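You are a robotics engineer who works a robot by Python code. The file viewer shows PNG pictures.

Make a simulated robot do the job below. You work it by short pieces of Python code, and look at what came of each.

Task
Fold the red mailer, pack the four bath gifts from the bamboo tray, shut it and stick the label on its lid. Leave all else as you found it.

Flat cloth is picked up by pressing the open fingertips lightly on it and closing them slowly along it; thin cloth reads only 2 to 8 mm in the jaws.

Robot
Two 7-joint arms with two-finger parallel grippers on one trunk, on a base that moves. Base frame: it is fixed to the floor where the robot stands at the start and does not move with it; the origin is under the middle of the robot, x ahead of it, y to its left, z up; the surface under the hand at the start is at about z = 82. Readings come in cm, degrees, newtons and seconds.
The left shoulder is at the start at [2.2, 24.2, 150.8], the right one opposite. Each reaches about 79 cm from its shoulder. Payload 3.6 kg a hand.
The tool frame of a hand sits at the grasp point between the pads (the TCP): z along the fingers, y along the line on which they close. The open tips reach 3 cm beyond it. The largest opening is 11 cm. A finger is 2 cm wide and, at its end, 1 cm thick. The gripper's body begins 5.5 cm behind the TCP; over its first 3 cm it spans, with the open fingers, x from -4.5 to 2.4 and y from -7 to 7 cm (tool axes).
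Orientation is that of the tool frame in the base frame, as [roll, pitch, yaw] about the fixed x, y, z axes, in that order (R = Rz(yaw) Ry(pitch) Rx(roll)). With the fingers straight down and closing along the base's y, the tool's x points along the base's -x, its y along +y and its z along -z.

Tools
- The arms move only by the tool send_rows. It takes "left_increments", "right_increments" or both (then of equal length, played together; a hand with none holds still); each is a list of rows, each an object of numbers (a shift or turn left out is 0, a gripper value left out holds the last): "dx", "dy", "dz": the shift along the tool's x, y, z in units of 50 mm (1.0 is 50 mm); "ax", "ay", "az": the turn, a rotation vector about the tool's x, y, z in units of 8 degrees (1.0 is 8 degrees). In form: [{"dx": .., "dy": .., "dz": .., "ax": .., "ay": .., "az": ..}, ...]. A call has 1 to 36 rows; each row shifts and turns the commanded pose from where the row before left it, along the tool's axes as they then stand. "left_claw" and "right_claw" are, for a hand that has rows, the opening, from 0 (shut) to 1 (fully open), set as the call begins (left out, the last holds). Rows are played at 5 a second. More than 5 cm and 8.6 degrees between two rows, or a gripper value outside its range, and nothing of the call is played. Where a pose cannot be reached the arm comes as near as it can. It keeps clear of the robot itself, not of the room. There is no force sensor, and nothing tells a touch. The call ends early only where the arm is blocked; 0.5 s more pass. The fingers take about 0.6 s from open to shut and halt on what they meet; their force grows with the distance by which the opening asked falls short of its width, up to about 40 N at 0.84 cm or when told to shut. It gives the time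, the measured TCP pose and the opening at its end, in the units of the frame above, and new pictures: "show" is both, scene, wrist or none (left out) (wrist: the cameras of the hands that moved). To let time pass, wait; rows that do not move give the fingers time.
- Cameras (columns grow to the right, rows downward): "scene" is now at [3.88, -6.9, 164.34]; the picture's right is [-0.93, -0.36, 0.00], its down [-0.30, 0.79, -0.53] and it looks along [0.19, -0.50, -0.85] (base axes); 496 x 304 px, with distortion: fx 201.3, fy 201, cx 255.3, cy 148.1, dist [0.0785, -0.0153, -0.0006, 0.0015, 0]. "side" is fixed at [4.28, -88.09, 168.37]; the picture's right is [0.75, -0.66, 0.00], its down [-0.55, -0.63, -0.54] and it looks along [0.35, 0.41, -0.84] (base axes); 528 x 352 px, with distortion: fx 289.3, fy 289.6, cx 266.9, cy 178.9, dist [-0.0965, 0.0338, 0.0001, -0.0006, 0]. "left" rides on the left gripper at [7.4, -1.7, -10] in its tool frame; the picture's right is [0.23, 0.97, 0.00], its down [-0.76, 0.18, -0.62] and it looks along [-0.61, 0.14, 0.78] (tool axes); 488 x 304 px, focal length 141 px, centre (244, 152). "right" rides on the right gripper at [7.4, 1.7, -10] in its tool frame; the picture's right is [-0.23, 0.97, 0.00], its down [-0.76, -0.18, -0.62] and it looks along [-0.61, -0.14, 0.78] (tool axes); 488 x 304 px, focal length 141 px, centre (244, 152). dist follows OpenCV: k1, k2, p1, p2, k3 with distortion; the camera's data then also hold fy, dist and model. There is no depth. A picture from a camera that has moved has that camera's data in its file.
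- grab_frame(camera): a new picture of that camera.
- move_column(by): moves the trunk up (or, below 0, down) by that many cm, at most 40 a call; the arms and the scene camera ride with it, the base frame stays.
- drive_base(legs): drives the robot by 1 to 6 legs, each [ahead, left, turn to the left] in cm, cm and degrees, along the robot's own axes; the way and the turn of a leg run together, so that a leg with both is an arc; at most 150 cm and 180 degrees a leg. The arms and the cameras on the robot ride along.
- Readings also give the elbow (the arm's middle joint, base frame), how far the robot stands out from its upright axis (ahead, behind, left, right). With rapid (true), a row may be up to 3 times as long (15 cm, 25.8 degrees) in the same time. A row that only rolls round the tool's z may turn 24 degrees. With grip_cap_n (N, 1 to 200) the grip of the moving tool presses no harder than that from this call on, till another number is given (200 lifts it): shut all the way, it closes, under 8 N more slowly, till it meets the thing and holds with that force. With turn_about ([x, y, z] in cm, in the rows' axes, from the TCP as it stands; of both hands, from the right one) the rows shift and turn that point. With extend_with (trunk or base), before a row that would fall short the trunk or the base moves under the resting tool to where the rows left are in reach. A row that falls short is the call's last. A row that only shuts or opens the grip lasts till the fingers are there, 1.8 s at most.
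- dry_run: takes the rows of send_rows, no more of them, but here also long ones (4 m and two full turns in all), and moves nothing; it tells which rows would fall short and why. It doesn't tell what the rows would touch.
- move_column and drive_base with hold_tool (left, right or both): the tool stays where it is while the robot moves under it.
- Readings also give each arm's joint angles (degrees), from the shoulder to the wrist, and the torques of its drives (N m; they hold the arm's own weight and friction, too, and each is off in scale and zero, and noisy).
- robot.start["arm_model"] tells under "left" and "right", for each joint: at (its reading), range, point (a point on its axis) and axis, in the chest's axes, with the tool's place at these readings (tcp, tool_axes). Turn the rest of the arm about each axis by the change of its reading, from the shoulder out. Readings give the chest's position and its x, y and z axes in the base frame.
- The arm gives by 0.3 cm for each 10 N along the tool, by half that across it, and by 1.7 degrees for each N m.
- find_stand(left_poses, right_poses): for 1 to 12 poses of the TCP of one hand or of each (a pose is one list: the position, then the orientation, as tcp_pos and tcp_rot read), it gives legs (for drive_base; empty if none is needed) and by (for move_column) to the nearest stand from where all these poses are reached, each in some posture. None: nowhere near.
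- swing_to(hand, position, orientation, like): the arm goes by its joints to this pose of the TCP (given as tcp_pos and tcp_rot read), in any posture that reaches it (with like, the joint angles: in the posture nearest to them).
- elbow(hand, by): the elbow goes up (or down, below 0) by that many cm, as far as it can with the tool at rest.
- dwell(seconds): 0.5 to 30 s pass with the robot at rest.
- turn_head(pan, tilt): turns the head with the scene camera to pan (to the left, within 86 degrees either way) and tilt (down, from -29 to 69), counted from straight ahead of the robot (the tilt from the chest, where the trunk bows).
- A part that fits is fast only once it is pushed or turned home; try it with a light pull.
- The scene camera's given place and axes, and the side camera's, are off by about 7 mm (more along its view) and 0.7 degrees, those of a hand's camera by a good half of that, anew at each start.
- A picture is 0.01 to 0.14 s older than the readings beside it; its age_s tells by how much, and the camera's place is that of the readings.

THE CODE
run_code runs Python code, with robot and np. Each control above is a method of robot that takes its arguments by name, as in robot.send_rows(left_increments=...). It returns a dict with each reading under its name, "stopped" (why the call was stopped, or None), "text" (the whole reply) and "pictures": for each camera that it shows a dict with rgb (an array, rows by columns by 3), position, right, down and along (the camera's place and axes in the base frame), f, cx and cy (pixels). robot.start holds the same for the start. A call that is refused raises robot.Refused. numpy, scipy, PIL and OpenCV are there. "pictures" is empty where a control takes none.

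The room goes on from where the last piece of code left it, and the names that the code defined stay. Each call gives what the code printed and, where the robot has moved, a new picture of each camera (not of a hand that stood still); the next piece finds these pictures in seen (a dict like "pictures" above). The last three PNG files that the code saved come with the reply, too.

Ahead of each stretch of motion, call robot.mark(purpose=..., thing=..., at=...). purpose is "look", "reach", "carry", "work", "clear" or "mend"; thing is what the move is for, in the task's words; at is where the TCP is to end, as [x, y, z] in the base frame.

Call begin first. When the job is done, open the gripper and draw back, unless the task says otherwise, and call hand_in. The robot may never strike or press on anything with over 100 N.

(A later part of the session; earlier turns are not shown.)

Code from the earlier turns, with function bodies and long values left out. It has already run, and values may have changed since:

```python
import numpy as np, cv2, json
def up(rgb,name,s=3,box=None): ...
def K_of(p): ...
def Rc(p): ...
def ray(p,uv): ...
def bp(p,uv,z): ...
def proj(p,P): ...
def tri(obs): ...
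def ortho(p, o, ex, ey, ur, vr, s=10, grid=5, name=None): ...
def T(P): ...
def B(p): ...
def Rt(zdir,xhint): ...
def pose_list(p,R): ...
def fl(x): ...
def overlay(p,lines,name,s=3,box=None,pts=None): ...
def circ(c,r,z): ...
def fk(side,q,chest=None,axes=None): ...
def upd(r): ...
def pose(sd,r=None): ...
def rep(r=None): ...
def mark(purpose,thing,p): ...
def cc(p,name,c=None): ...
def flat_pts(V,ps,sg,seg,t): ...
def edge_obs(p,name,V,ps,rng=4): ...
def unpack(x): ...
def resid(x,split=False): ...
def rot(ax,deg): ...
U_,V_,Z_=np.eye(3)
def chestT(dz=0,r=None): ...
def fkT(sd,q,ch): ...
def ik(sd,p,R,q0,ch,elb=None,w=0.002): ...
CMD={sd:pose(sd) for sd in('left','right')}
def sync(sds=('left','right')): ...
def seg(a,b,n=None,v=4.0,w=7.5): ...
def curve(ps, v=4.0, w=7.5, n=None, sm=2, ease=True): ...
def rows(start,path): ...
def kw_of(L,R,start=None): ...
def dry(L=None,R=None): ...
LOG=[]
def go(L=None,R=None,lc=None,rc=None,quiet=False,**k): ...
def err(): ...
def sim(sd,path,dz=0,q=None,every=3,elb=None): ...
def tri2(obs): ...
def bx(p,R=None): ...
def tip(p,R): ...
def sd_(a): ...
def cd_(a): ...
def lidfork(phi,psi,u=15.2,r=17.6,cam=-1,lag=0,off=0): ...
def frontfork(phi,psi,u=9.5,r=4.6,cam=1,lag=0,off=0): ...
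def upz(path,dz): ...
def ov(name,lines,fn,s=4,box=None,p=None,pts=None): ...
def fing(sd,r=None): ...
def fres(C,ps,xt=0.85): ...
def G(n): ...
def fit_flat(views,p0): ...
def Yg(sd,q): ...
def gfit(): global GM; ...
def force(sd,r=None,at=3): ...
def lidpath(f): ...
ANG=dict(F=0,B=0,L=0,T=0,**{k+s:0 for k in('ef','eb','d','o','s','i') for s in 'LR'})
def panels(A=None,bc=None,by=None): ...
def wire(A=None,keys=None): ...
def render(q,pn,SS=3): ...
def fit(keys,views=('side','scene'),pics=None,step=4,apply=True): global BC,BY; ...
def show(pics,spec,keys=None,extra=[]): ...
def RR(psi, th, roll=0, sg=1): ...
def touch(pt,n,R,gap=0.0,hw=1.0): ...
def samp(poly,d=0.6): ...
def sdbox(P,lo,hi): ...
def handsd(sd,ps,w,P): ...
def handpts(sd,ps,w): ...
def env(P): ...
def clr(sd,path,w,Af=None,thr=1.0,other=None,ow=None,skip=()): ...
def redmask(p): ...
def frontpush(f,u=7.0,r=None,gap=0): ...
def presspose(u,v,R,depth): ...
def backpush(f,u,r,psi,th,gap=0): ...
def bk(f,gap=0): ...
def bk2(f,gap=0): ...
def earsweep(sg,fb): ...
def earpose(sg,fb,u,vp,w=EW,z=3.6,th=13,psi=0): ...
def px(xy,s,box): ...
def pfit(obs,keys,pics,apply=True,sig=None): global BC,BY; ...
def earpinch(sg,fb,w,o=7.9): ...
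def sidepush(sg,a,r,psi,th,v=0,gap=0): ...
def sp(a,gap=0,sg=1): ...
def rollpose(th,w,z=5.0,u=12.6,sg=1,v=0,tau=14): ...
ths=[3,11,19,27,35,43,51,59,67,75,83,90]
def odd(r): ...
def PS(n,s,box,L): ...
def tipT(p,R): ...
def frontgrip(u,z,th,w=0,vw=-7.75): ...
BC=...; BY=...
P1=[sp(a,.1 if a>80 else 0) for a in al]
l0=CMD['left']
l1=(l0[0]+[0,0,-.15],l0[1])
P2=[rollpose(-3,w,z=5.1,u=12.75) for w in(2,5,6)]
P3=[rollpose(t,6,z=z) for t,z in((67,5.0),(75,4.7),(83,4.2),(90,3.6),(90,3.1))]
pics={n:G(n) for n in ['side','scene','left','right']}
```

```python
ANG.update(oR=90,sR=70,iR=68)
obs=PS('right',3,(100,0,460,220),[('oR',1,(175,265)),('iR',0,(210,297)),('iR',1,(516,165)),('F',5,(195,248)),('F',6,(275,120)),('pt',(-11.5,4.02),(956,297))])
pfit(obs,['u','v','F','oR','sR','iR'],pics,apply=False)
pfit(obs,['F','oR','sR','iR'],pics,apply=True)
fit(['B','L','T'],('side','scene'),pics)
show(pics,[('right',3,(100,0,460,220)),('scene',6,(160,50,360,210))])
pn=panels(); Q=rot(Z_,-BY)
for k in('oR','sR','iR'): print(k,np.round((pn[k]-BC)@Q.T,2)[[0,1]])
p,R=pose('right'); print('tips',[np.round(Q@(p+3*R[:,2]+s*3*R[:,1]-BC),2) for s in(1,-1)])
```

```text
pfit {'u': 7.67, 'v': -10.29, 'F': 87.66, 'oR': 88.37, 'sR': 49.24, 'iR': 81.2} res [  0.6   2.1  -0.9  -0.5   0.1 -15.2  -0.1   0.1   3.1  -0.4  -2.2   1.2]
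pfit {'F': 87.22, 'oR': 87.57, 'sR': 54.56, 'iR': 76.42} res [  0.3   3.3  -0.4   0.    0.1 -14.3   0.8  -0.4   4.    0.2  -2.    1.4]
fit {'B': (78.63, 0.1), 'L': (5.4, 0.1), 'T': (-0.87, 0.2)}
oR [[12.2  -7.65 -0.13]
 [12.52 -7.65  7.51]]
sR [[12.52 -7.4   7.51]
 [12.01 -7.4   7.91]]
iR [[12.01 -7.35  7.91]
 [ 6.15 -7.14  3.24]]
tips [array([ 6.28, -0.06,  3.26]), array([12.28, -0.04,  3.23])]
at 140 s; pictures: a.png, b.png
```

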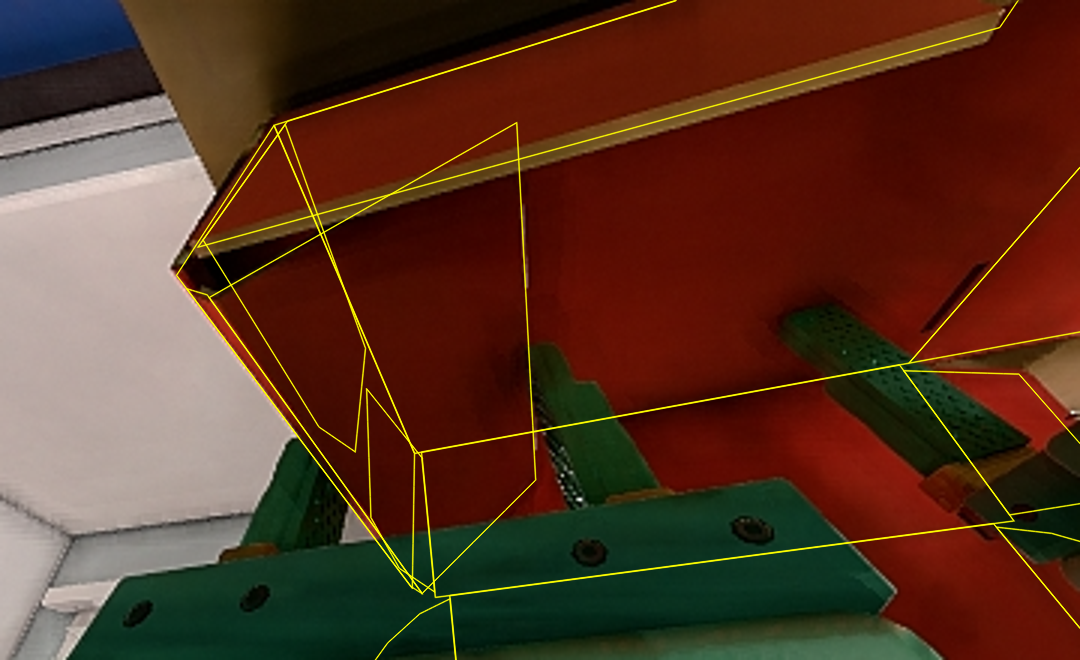

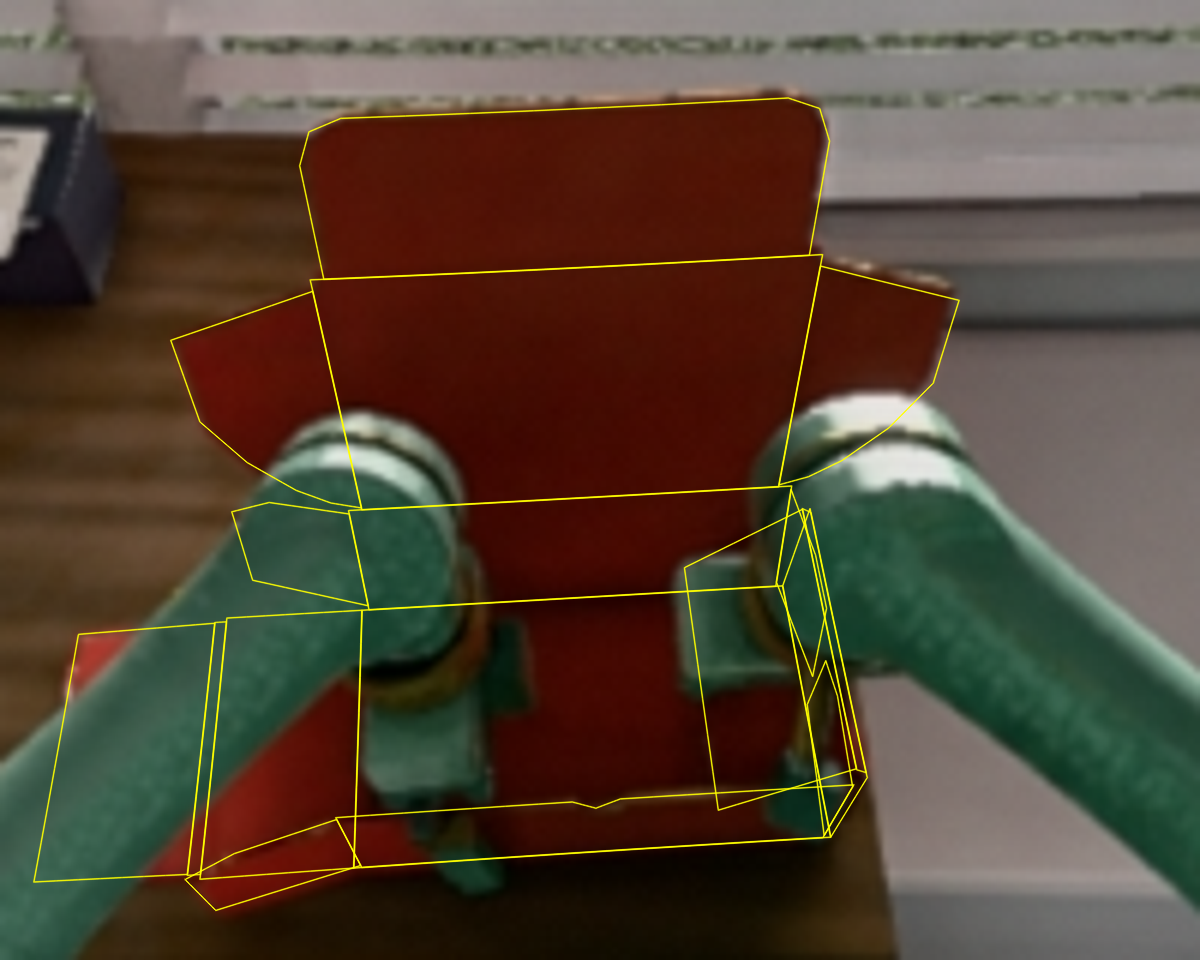

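```python
P4=[rollpose(90,w,z=z,u=12.6) for w,z in((4.6,2.4),(3.2,1.9),(2.0,1.65),(1.0,1.6),(1.0,1.6))]
mark('work','inner wall of the right side of the red mailer',P4[-1][0])
go(None,P4,rc=0,grip_cap_n=7)
print(force('left'),force('right'))
pics={n:G(n) for n in ['side','scene','left','right']}
up(pics['scene']['rgb'],'a.png',6,(190,70,370,210)); up(pics['right']['rgb'],'b.png',4,(130,0,400,190)); up(pics['side']['rgb'],'c.png',5,(160,220,360,352))
```

```text
!! stopped in row 4 (left hand): the arm was blocked; the commanded pose is now the measured one ['stopped in row 4 (left hand): the arm was blocked; the commanded pose is now the measured one']
left t 141.3 p [  1.89 -13.4    3.32] err [0.24 0.25 0.57] rerr [ 2.21 -0.01 -0.12] w 10.98 elb [-20. -35.  18.] q [  25.    8.  -46.   96.   69. -121.   -1.] tq [ 8.71 -3.26  2.69  4.91  0.41  0.07  0.05]
right t 141.3 p [ 18.31 -10.36   5.22] err [-1.43 -0.18  0.48] rerr [0.21 1.37 0.09] w 4.99 elb [ 41. -33.  19.] q [  21.   23.  -44.  111.   58. -117.   87.] tq [ 9.41  0.44  3.85  5.62 -0.19  0.03  0.04]
[-0.28  1.83  0.7 ] [-0.5   0.65 -2.26]
at 141 s; pictures: scene, right, side, a.png, b.png, c.png
```

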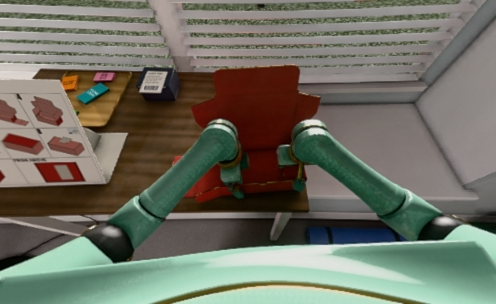

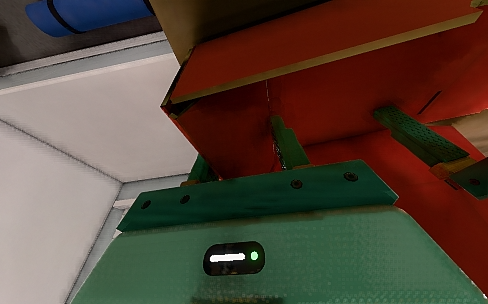

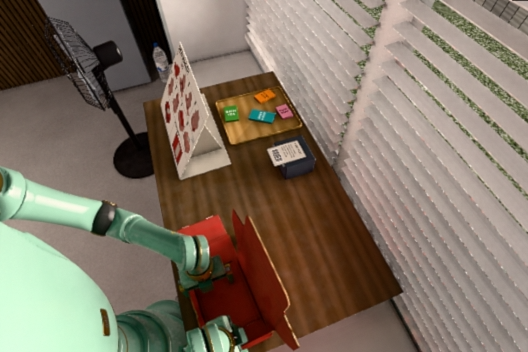

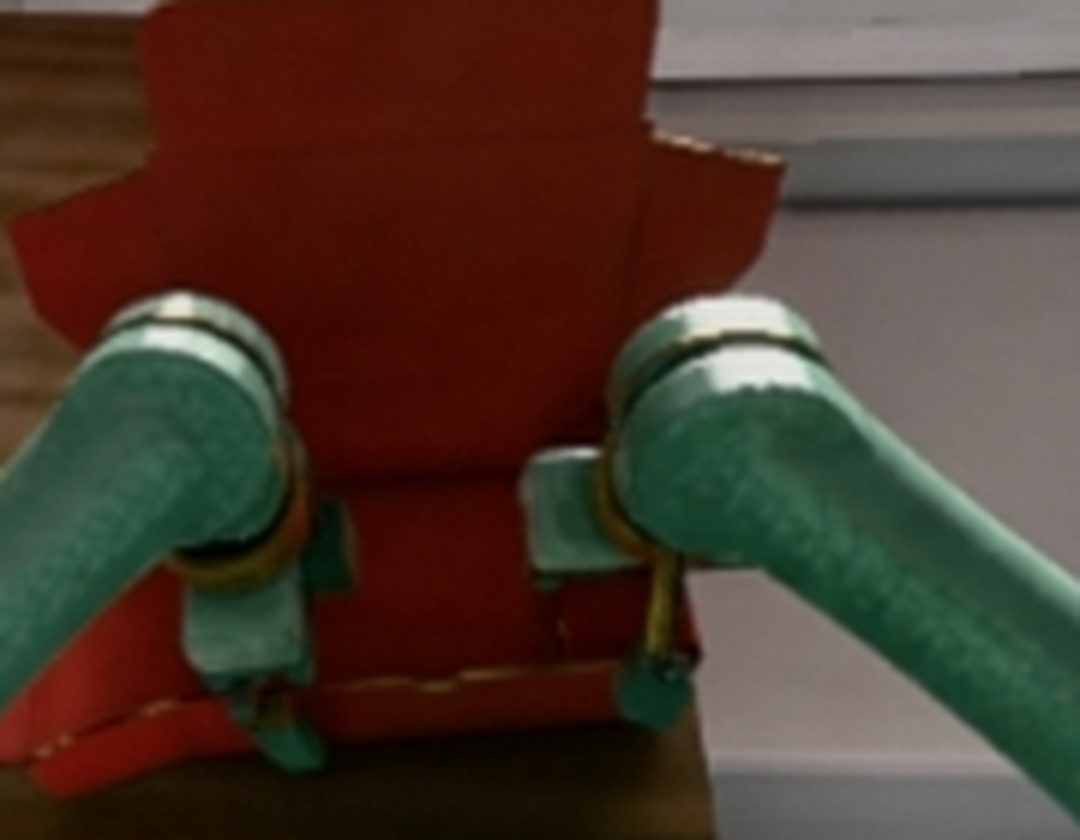

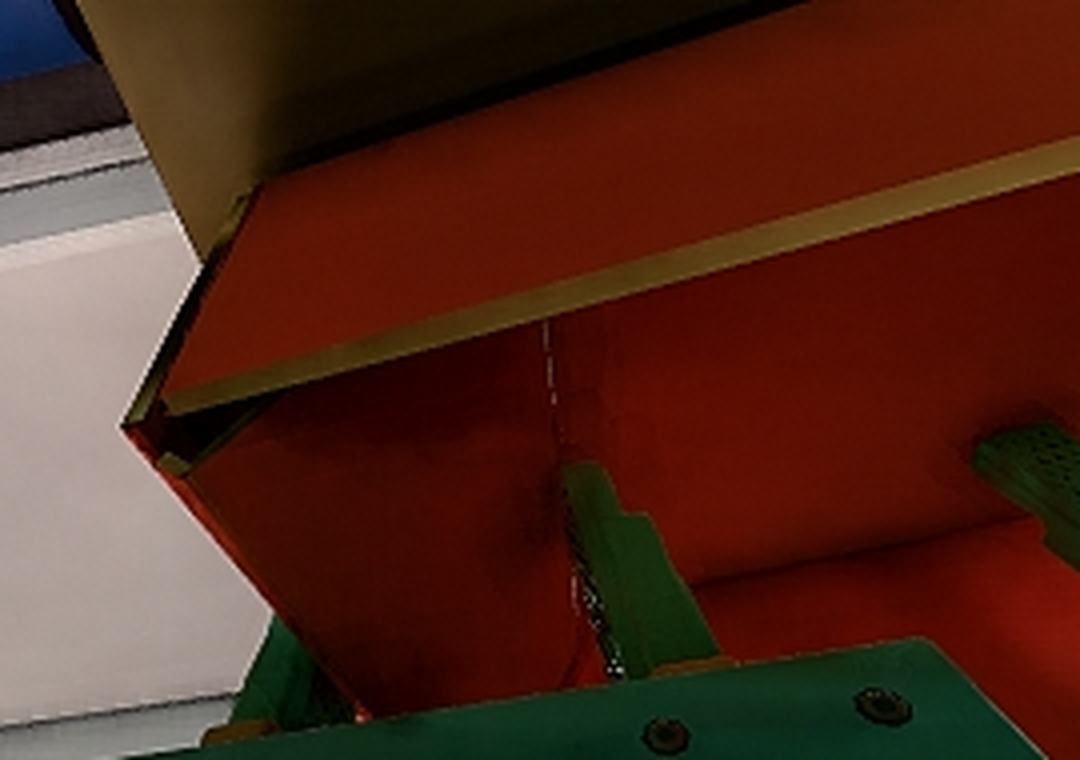

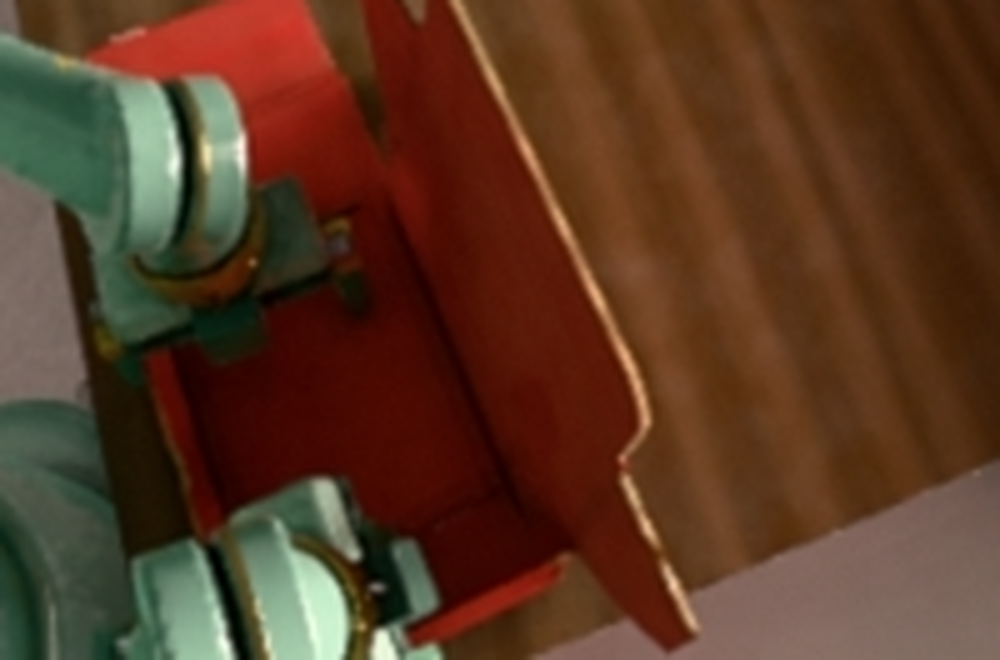

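```python
for r in LOG[-4:]:
    p,R=pose('left',r); s=np.sign(R[1,1])
    print(r['time_s'],r['chest position'],r['robot x, y, heading'],'inner tip',p+3*R[:,2]+s*5.5*R[:,1],'outer',p+3*R[:,2]-s*5.5*R[:,1],force('left',r))
print(LOG[-1]['text'])
sync()
obs=PS('right',4,(130,0,400,190),[('oR',1,(125,427)),('iR',0,(185,475)),('F',5,(165,408)),('F',6,(262,185))])
fit(['u','v','yaw','B','L'],('side','scene'),pics)
pfit(obs,['u','F','oR','sR'],pics,apply=False)
show(pics,[('right',3,(100,0,460,220)),('scene',6,(160,50,360,210)),('left',3,(80,0,440,200))])
```

```text
136.1 [-29.7, -55.85, 128.35] [-32.04, -55.04, -17.3] inner tip [ 2.09 -7.97  0.5 ] outer [  2.52 -18.97   0.59] [-1.01  4.11 16.79]
138.7 [-29.71, -55.83, 128.33] [-32.04, -55.04, -17.3] inner tip [ 2.09 -7.98  0.5 ] outer [  2.51 -18.97   0.61] [-0.57  5.08 15.67]
140.2 [-29.69, -55.57, 128.36] [-32.04, -55.04, -17.3] inner tip [ 2.09 -7.98  0.5 ] outer [  2.51 -18.97   0.61] [-0.72  4.24 16.55]
141.3 [-29.38, -55.71, 128.39] [-32.04, -55.05, -17.3] inner tip [ 2.16 -7.9   0.33] outer [  2.57 -18.9    0.39] [-0.28  1.83  0.7 ]
time_s: 141.3
left_tcp_pos: [4.51, -62.96, 85.32]
left_tcp_rot: [-179.7, 9.1, 71.2]
left_gripper_width: 10.98
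left_joint angles: [24.9, 8.4, -45.6, 96.2, 69.0, -121.1, -0.9]
left_joint torques: [8.71, -3.26, 2.69, 4.91, 0.41, 0.07, 0.05]
left_elbow: [-7.26, -34.69, 99.74]
right_tcp_pos: [1.47, -79.38, 87.22]
right_tcp_rot: [178.6, 14.3, 162.5]
right_gripper_width: 4.99
right_joint angles: [20.6, 22.9, -43.5, 111.0, 57.8, -116.6, 86.6]
right_joint torques: [9.41, 0.44, 3.85, 5.62, -0.19, 0.03, 0.04]
right_elbow: [-28.25, -92.27, 100.66]
right joints allow a turn about the tool's z of: [110.0, -280.0]
trunk travel left (down, up): [-39.7, 36.6]
robot x, y, heading: [-32.04, -55.05, -17.3]
stands out: [44.4, 31.0, 33.3, 41.7]
chest position: [-29.38, -55.71, 128.39]
chest axes: [[0.9518, -0.2972, -0.0753], [0.298, 0.9546, 0.0002], [0.0718, -0.0226, 0.9972]]
head pan, tilt: [-3.9, 57.9]
stopped in row 4 (left hand): the arm was blocked; the commanded pose is now the measured one
fit {'u': (8.34, 0.1), 'v': (-10.02, 0.1), 'yaw': (4.88, 0.1), 'B': (81.27, 0.1), 'L': (2.59, 0.1)}
pfit {'u': 8.21, 'F': 86.4, 'oR': 86.36, 'sR': 75.51} res [ 0.1  7.5  0.2  0.2 -0.4  0.3  3.7  4.3]
at 141 s; pictures: a.png, b.png, c.png
```

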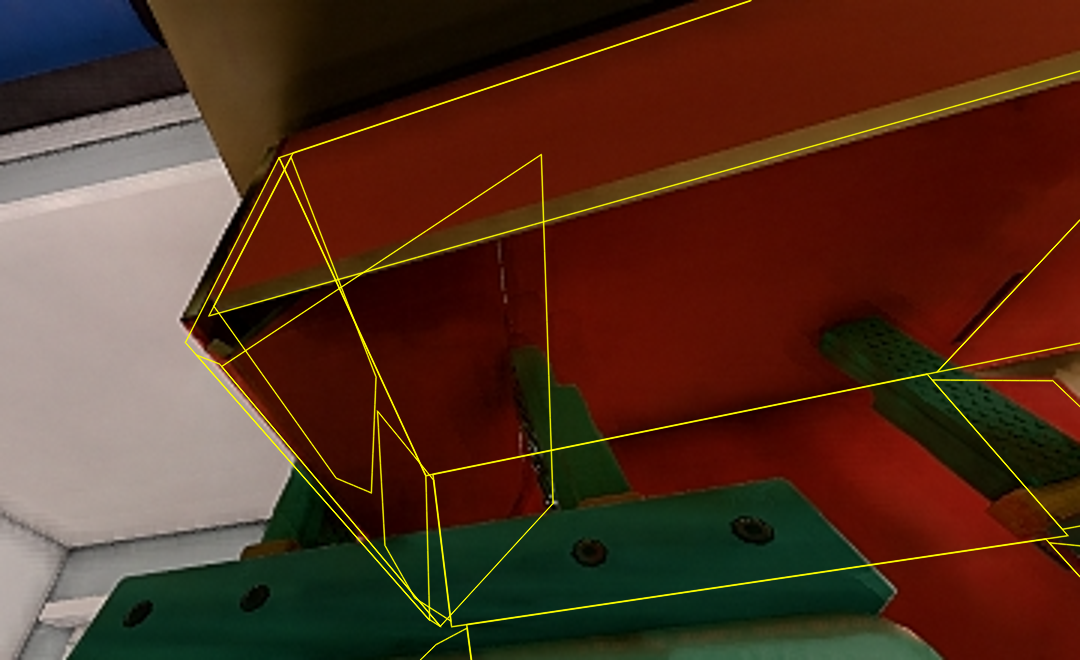

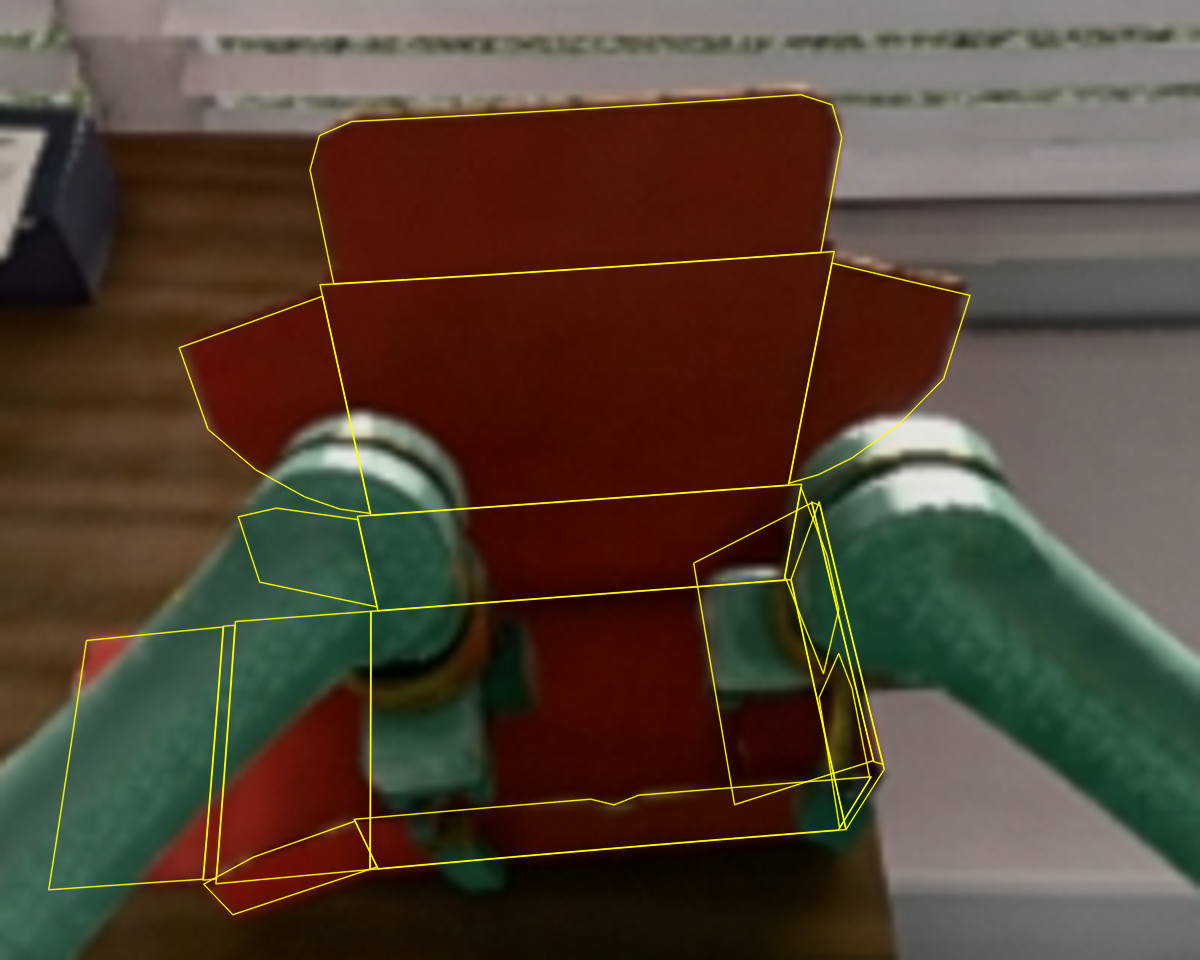

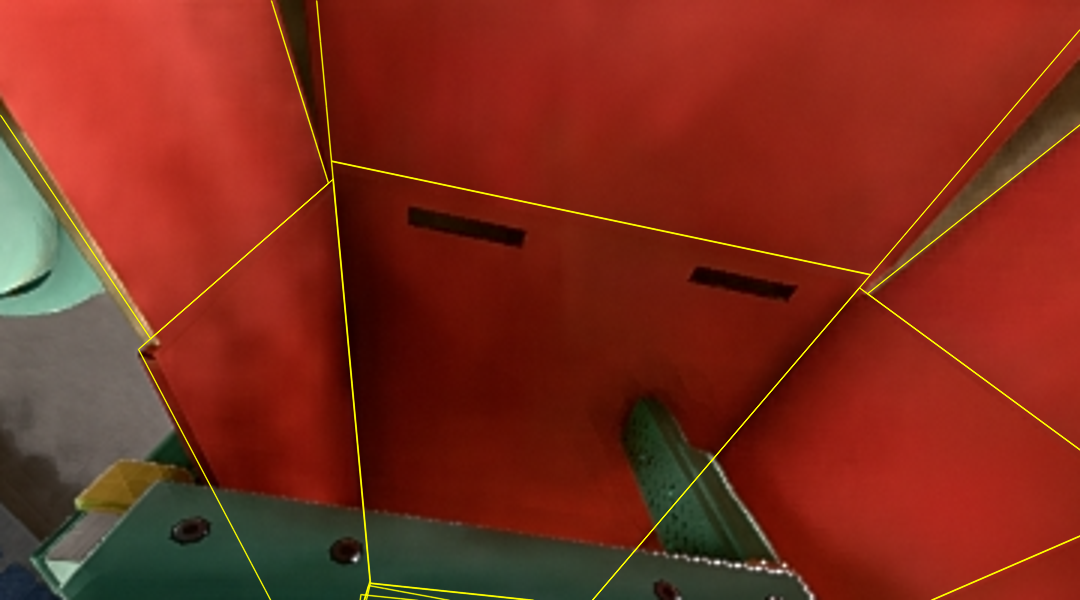

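```python
r=robot.grab_frame(camera='right'); print(r['text'][:600])
p,R=pose('right'); Q=rot(Z_,-BY); print('tips',[np.round(Q@(p+3*R[:,2]+s*2.5*R[:,1]-BC),2) for s in(1,-1)])
P4=[rollpose(90,w,z=z,u=12.4) for w,z in((2.6,1.7),(1.0,1.6),(1.0,1.6),(1.0,1.6))]
print([np.round(a[0],2) for a in P4],p)
mark('work','inner wall of the right side of the red mailer',P4[-1][0])
go(None,P4,rc=0,grip_cap_n=20)
print(force('left'),force('right'))
pics={n:G(n) for n in ['side','scene','left','right']}
up(pics['scene']['rgb'],'a.png',6,(190,70,370,210)); up(pics['right']['rgb'],'b.png',4,(130,0,400,190)); up(pics['side']['rgb'],'c.png',5,(160,220,360,352))
```

```text
taken
tips [array([ 7.35, -0.4 ,  2.14]), array([12.34, -0.49,  2.02])]
[array([19.46, -9.79,  4.84]), array([20.26, -9.73,  4.74]), array([20.26, -9.73,  4.74]), array([20.26, -9.73,  4.74])] [ 18.31 -10.36   5.22]
left t 142.5 p [  1.86 -13.41   3.34] err [-0.03 -0.01  0.02] rerr [-0.3  -0.01  0.05] w 10.97 elb [-20. -35.  18.] q [  25.    8.  -46.   96.   69. -121.   -1.] tq [ 9.43 -3.24  2.81  5.55  0.25  0.1   0.04]
right t 142.5 p [20.29 -9.65  5.08] err [0.03 0.08 0.34] rerr [0.26 0.51 0.24] w 3.6 elb [ 42. -33.  19.] q [  21.   26.  -42.  110.   59. -115.   83.] tq [ 7.85  1.44  2.77  3.72 -0.14 -0.25 -0.06]
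[-0.    1.4  -0.96] [-1.01  0.58  3.6 ]
at 142 s; pictures: scene, right, side, a.png, b.png, c.png
```

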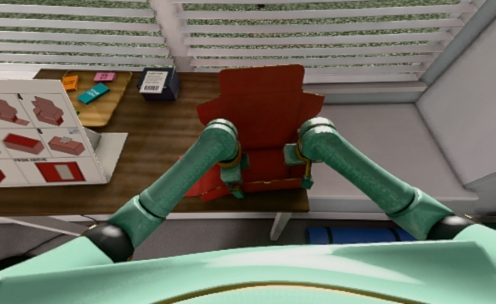

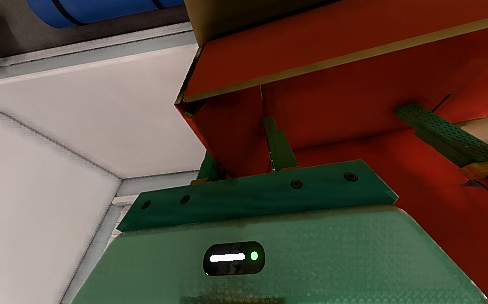

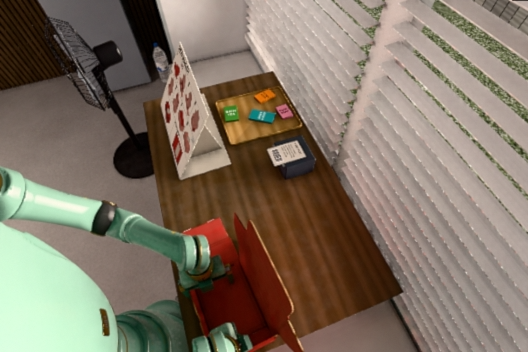

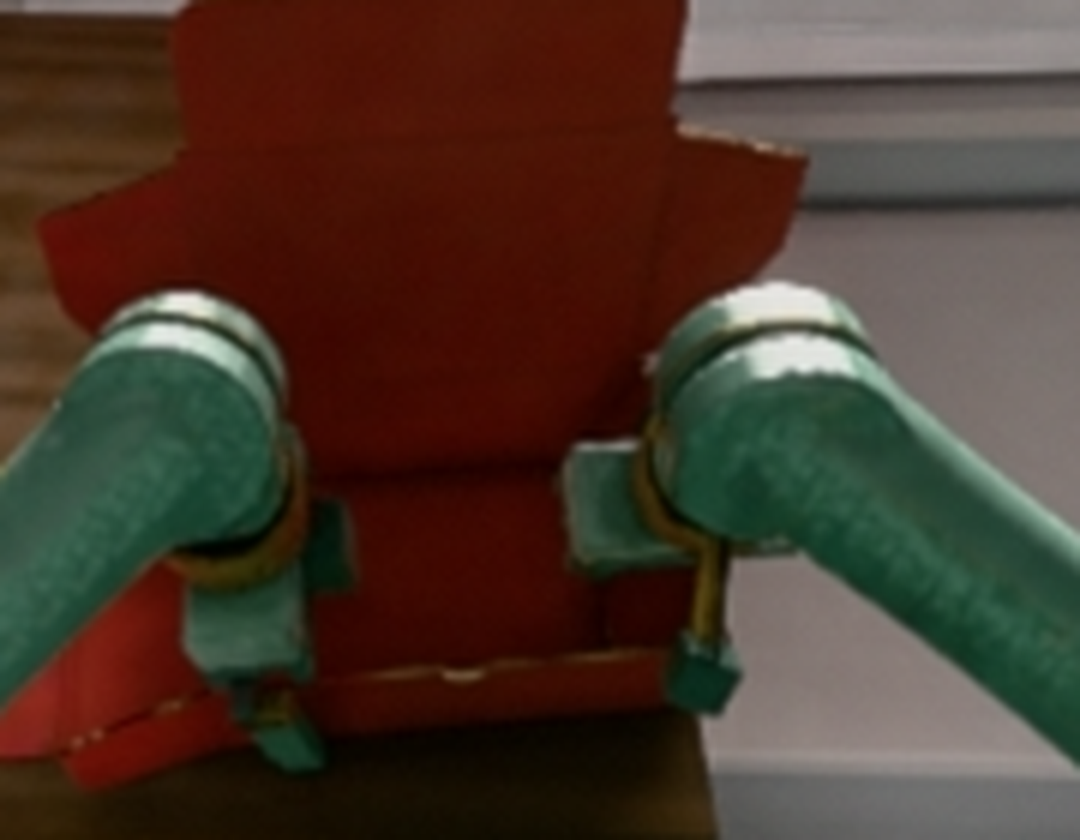

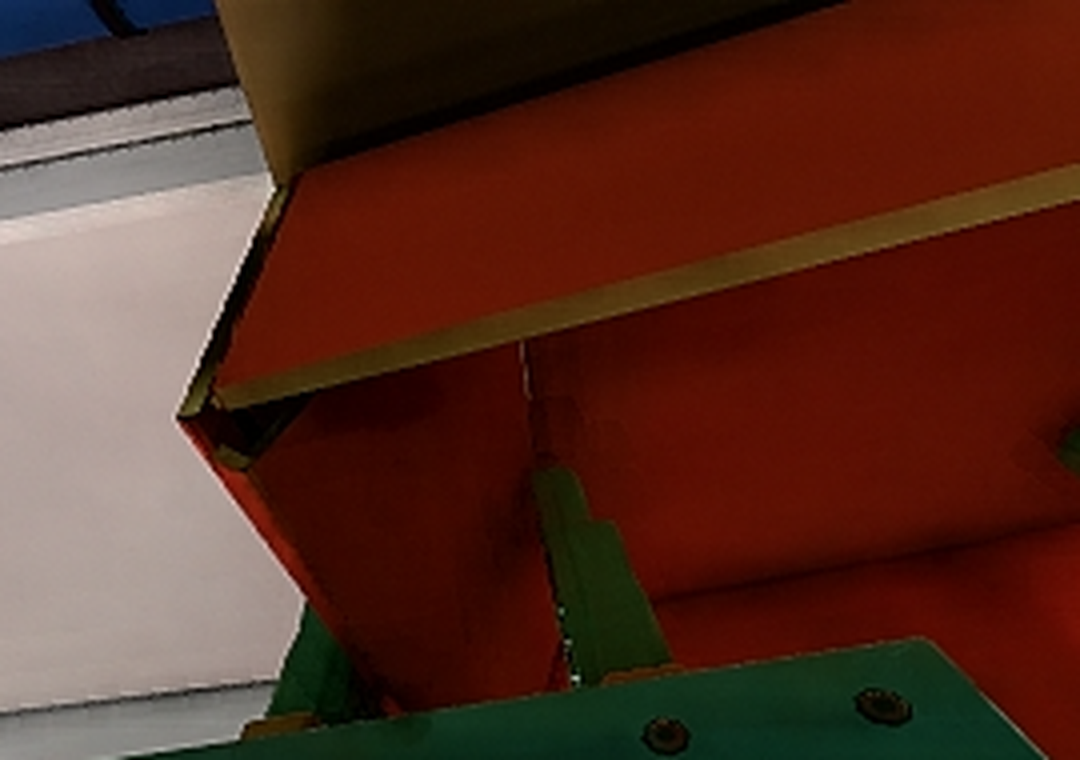

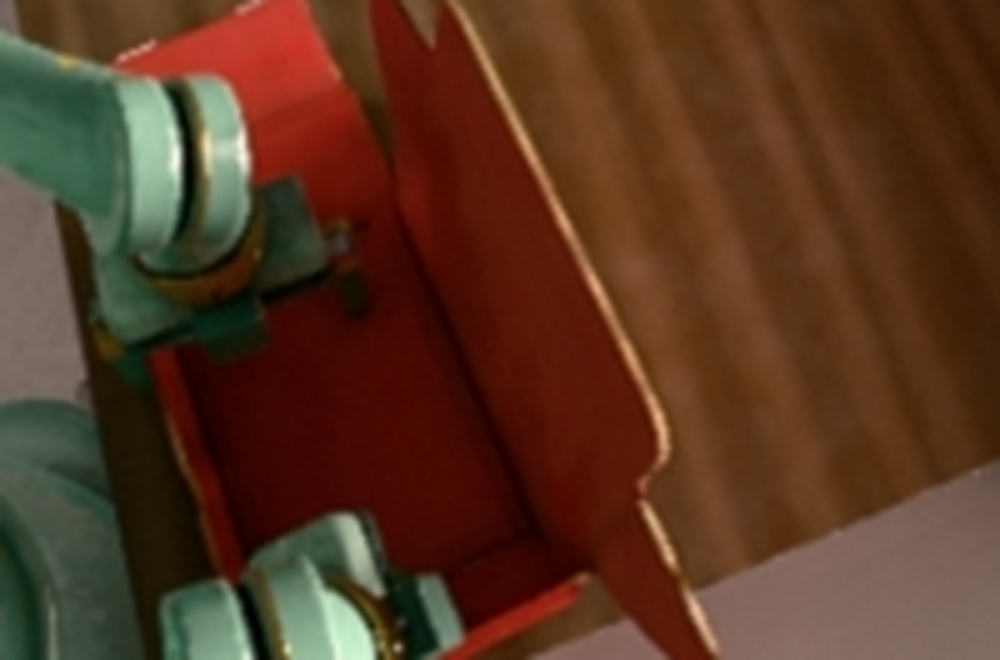

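```python
fit(['u','v','yaw','B','L'],('side','scene'),pics)
def gam(rgb,g=.55): return (255*(np.asarray(rgb)/255.)**g).astype(np.uint8)
def avg(n,k=6): 
    ps=[G(n) for i in range(k)]; q=dict(ps[0]); q['rgb']=np.mean([np.asarray(a['rgb'],float) for a in ps],0).astype(np.uint8); return q
pr=avg('right'); up(gam(pr['rgb']),'a.png',8,(165,60,305,185))
psd=avg('side'); up(gam(psd['rgb']),'b.png',10,(215,290,315,352))
psc=avg('scene'); up(gam(psc['rgb']),'c.png',10,(250,110,340,205))
p,R=pose('right'); Q=rot(Z_,-BY); print('tips',[np.round(Q@(p+3*R[:,2]+s*1.8*R[:,1]-BC),2) for s in(1,-1)])
```

```text
fit {'u': (9.63, 0.1), 'v': (-9.61, 0.1), 'yaw': (5.41, 0.1), 'B': (82.1, 0.1), 'L': (1.8, 0.1)}
tips [array([ 8.79, -0.3 ,  1.96]), array([12.39, -0.31,  1.93])]
at 142 s; pictures: a.png, b.png, c.png
```

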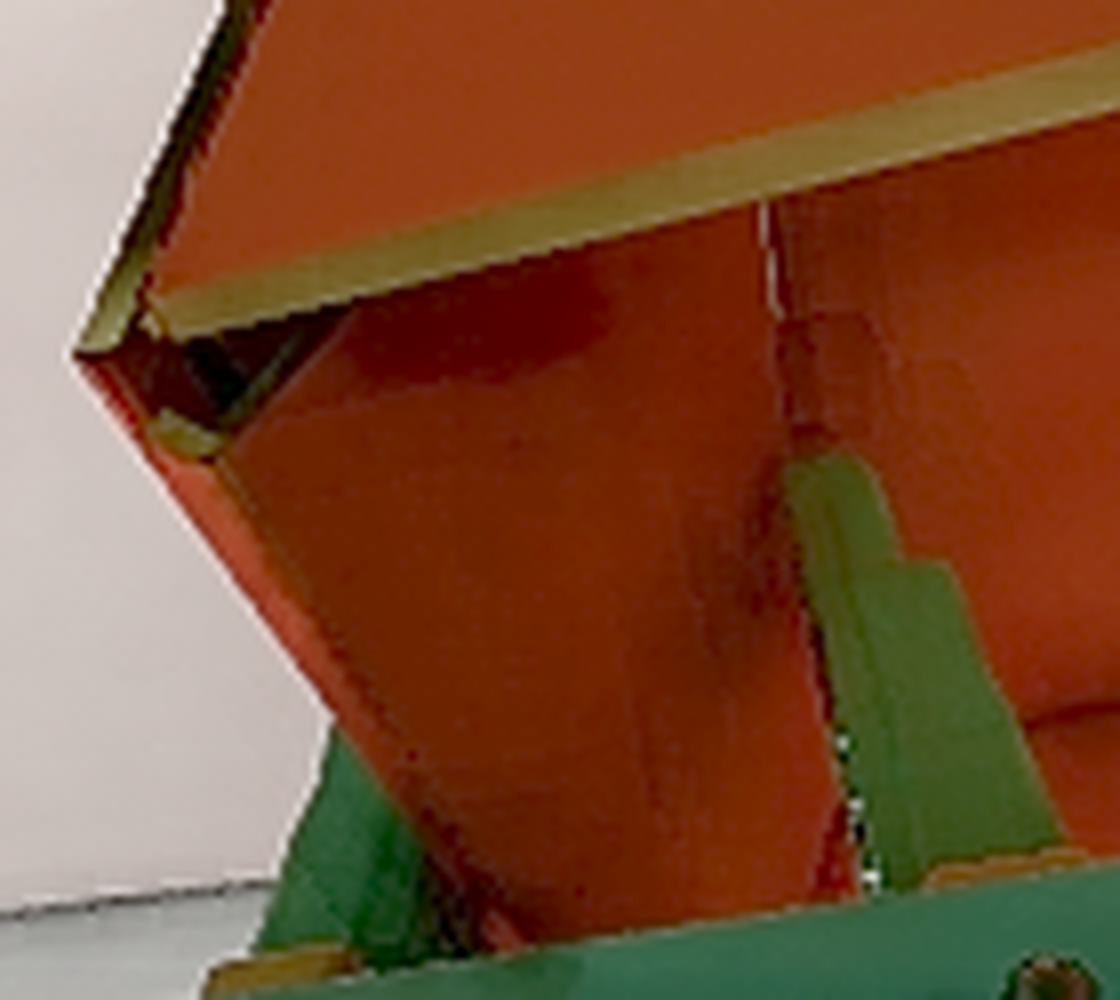

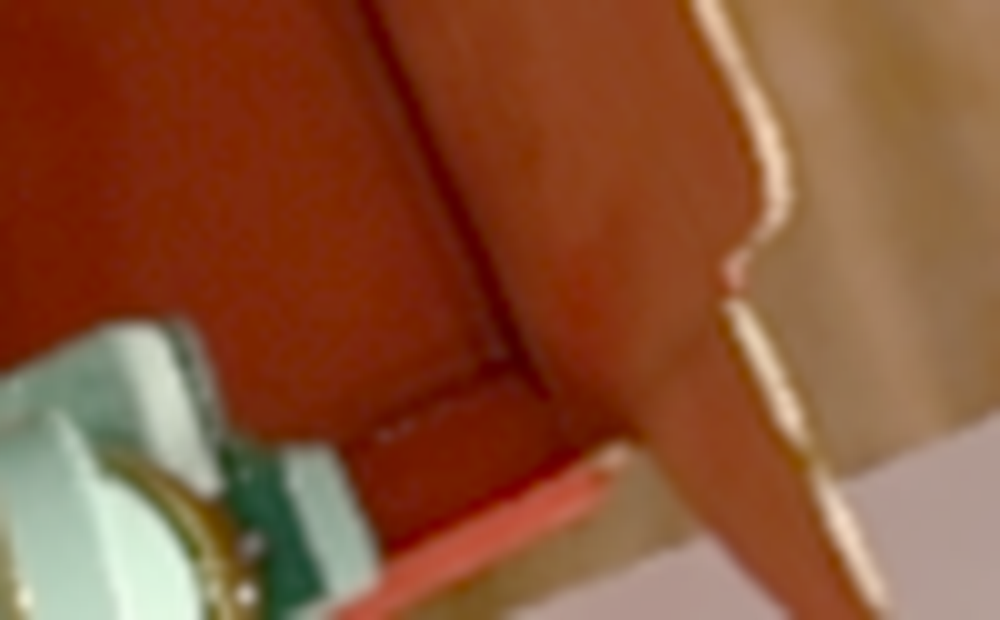

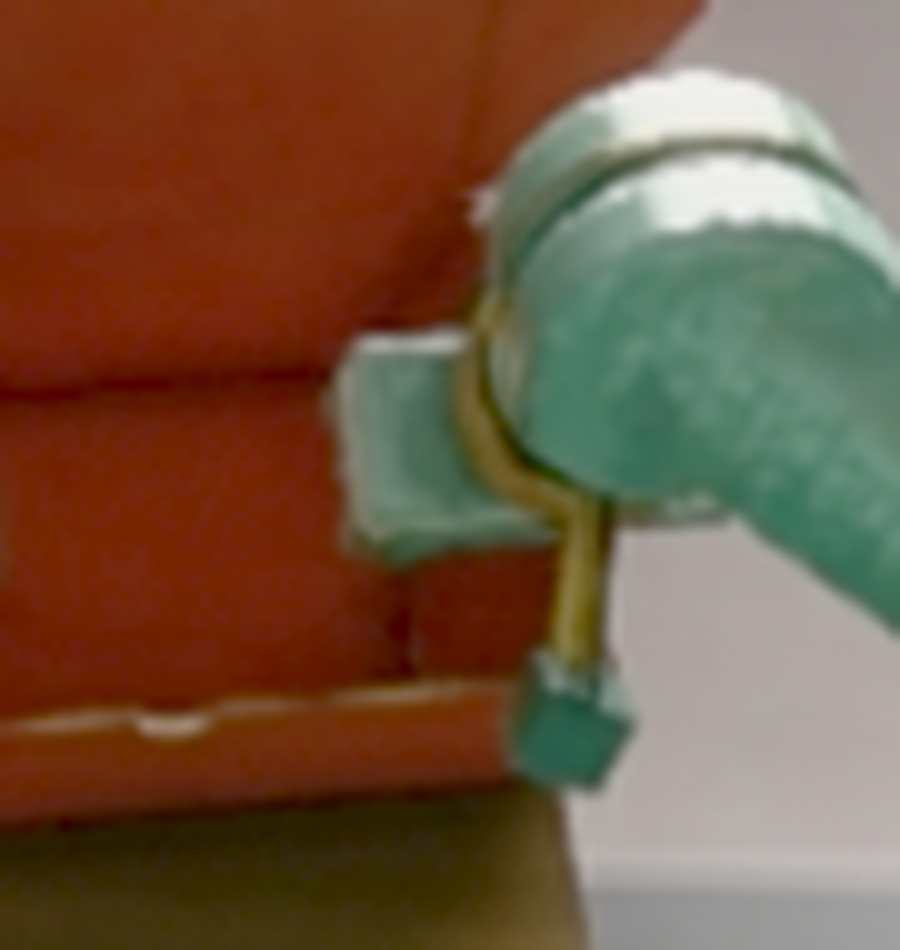

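```python
r=upd(robot.dwell(seconds=1.0)); err(); print(force('right'))
```

```text
left t 143.5 p [  1.85 -13.4    3.34] err [-0.04  0.01  0.02] rerr [-0.3  -0.01  0.05] w 10.92 elb [-20. -35.  18.] q [  25.    8.  -46.   96.   69. -121.   -1.] tq [ 9.21 -2.8   2.79  5.61  0.28  0.17  0.01]
right t 143.5 p [20.3  -9.72  4.95] err [0.04 0.01 0.21] rerr [0.26 0.51 0.24] w 2.72 elb [ 42. -33.  19.] q [  21.   26.  -42.  110.   59. -114.   83.] tq [ 7.21  1.29  3.11  5.13  0.06  0.1  -0.07]
[-0.41  2.57  0.02]
at 144 s; pictures: scene, right, side
```

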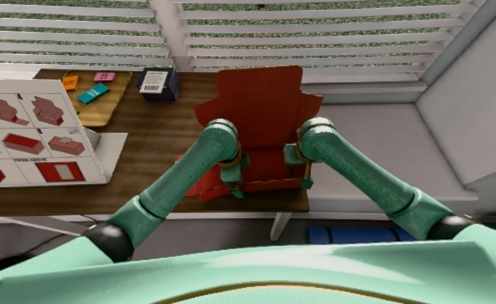

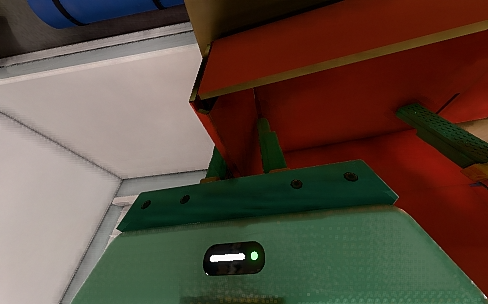

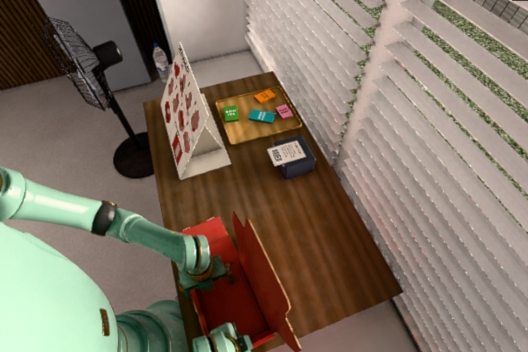

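```python
r=upd(robot.dwell(seconds=2.0)); err(); print(force('right'))
pics={n:G(n) for n in ['side','scene','left']}; pics['right']=avg('right')
fit(['u','v','yaw','B','L'],('side','scene'),pics)
up(gam(pics['right']['rgb']),'a.png',8,(165,60,305,185)); up(gam(avg('side')['rgb']),'b.png',10,(215,290,315,352))
```

```text
left t 146.7 p [  1.99 -13.35   3.47] err [0.1  0.05 0.15] rerr [-0.2  -0.01  0.07] w 10.95 elb [-20. -35.  18.] q [  25.    8.  -46.   96.   69. -121.   -1.] tq [ 9.04 -2.96  2.75  5.35  0.3   0.12  0.01]
right t 146.7 p [20.11 -9.77  4.86] err [-0.15 -0.05  0.12] rerr [ 0.02 -0.19  0.07] w 0.84 elb [ 42. -33.  19.] q [  21.   25.  -43.  110.   58. -115.   83.] tq [8.9  1.2  3.84 5.19 0.   0.29 0.01]
[ 0.45  0.2  -0.22]
fit {'u': (8.42, 0.1), 'v': (-9.57, 0.1), 'yaw': (5.3, 0.1), 'B': (83.41, 0.1), 'L': (2.53, 0.1)}
at 147 s; pictures: scene, right, side, a.png, b.png
```

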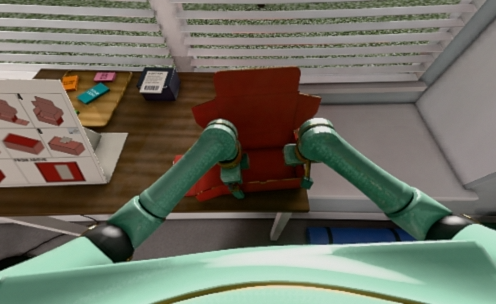

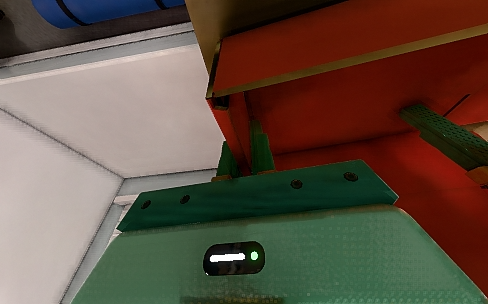

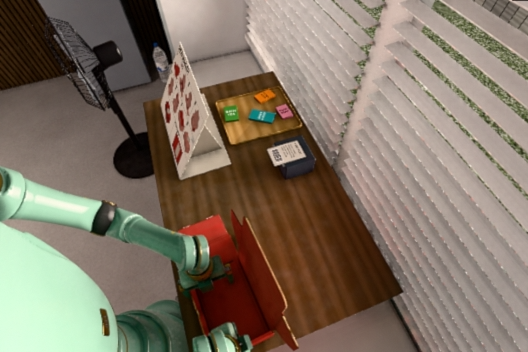

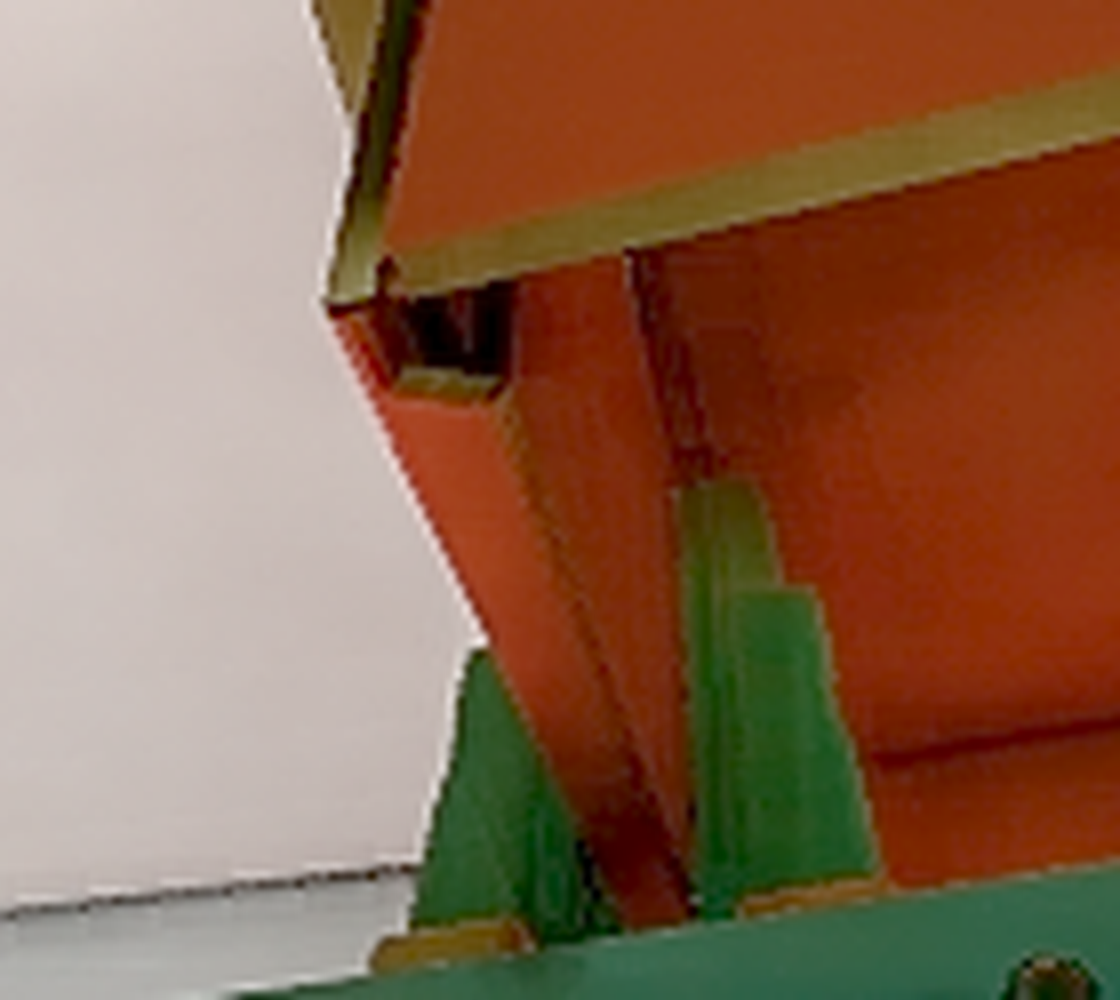

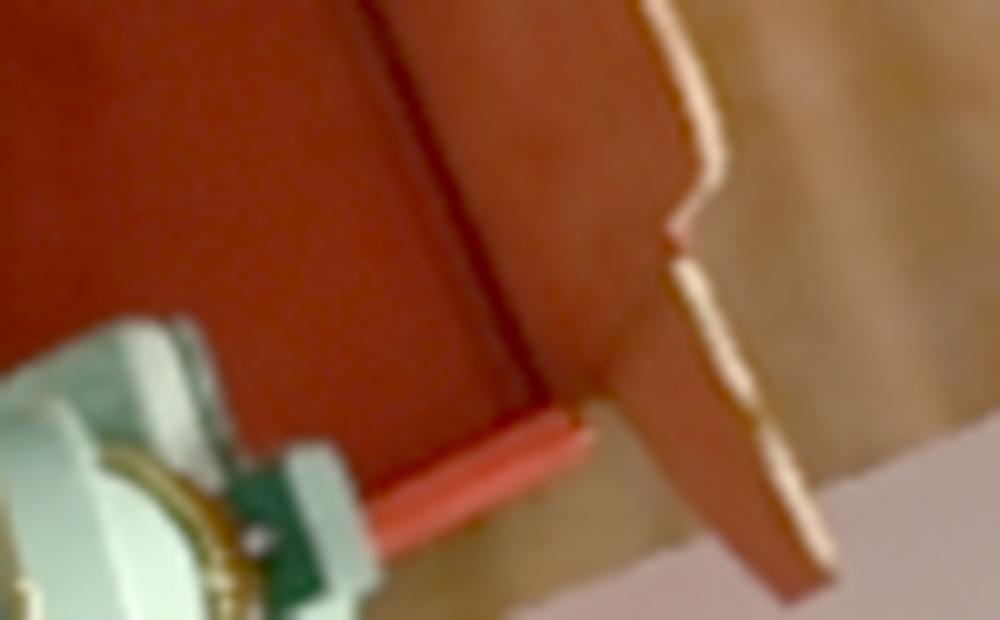

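```python
c=CMD['right']; P5=[(c[0]+[0,0,-d],c[1]) for d in(0,.3,.6,.85,.85)]
mark('work','right side wall of the red mailer (tabs into slots)',P5[-1][0])
go(None,P5,rc=0,grip_cap_n=9)
print(force('right')); print(LOG[-1]['text'][-300:])
pics['right']=avg('right')
up(gam(pics['right']['rgb']),'a.png',8,(165,60,305,185))
```

```text
left t 147.8 p [  1.85 -13.57   3.5 ] err [-0.04 -0.17  0.18] rerr [-0.2  -0.01  0.07] w 10.98 elb [-20. -35.  18.] q [  25.    8.  -46.   96.   69. -121.   -1.] tq [ 9.69 -2.9   2.96  5.49  0.28  0.11  0.  ]
right t 147.8 p [20.1  -9.76  4.85] err [-0.16 -0.04  0.96] rerr [ 0.11 -0.09  0.09] w 0.85 elb [ 42. -33.  19.] q [  21.   25.  -43.  110.   58. -115.   83.] tq [2.96 1.53 0.57 0.22 0.51 0.42 0.05]
[ 2.1  -1.79 18.72]
, -280.0]
trunk travel left (down, up): [-39.7, 36.6]
robot x, y, heading: [-32.04, -55.04, -17.3]
stands out: [44.3, 31.0, 33.4, 42.9]
chest position: [-29.64, -55.59, 128.47]
chest axes: [[0.9521, -0.2968, -0.0734], [0.2976, 0.9547, -0.0002], [0.0701, -0.0217, 0.9973]]
head pan, tilt: [-3.9, 57.9]
at 148 s; pictures: scene, side, a.png
```

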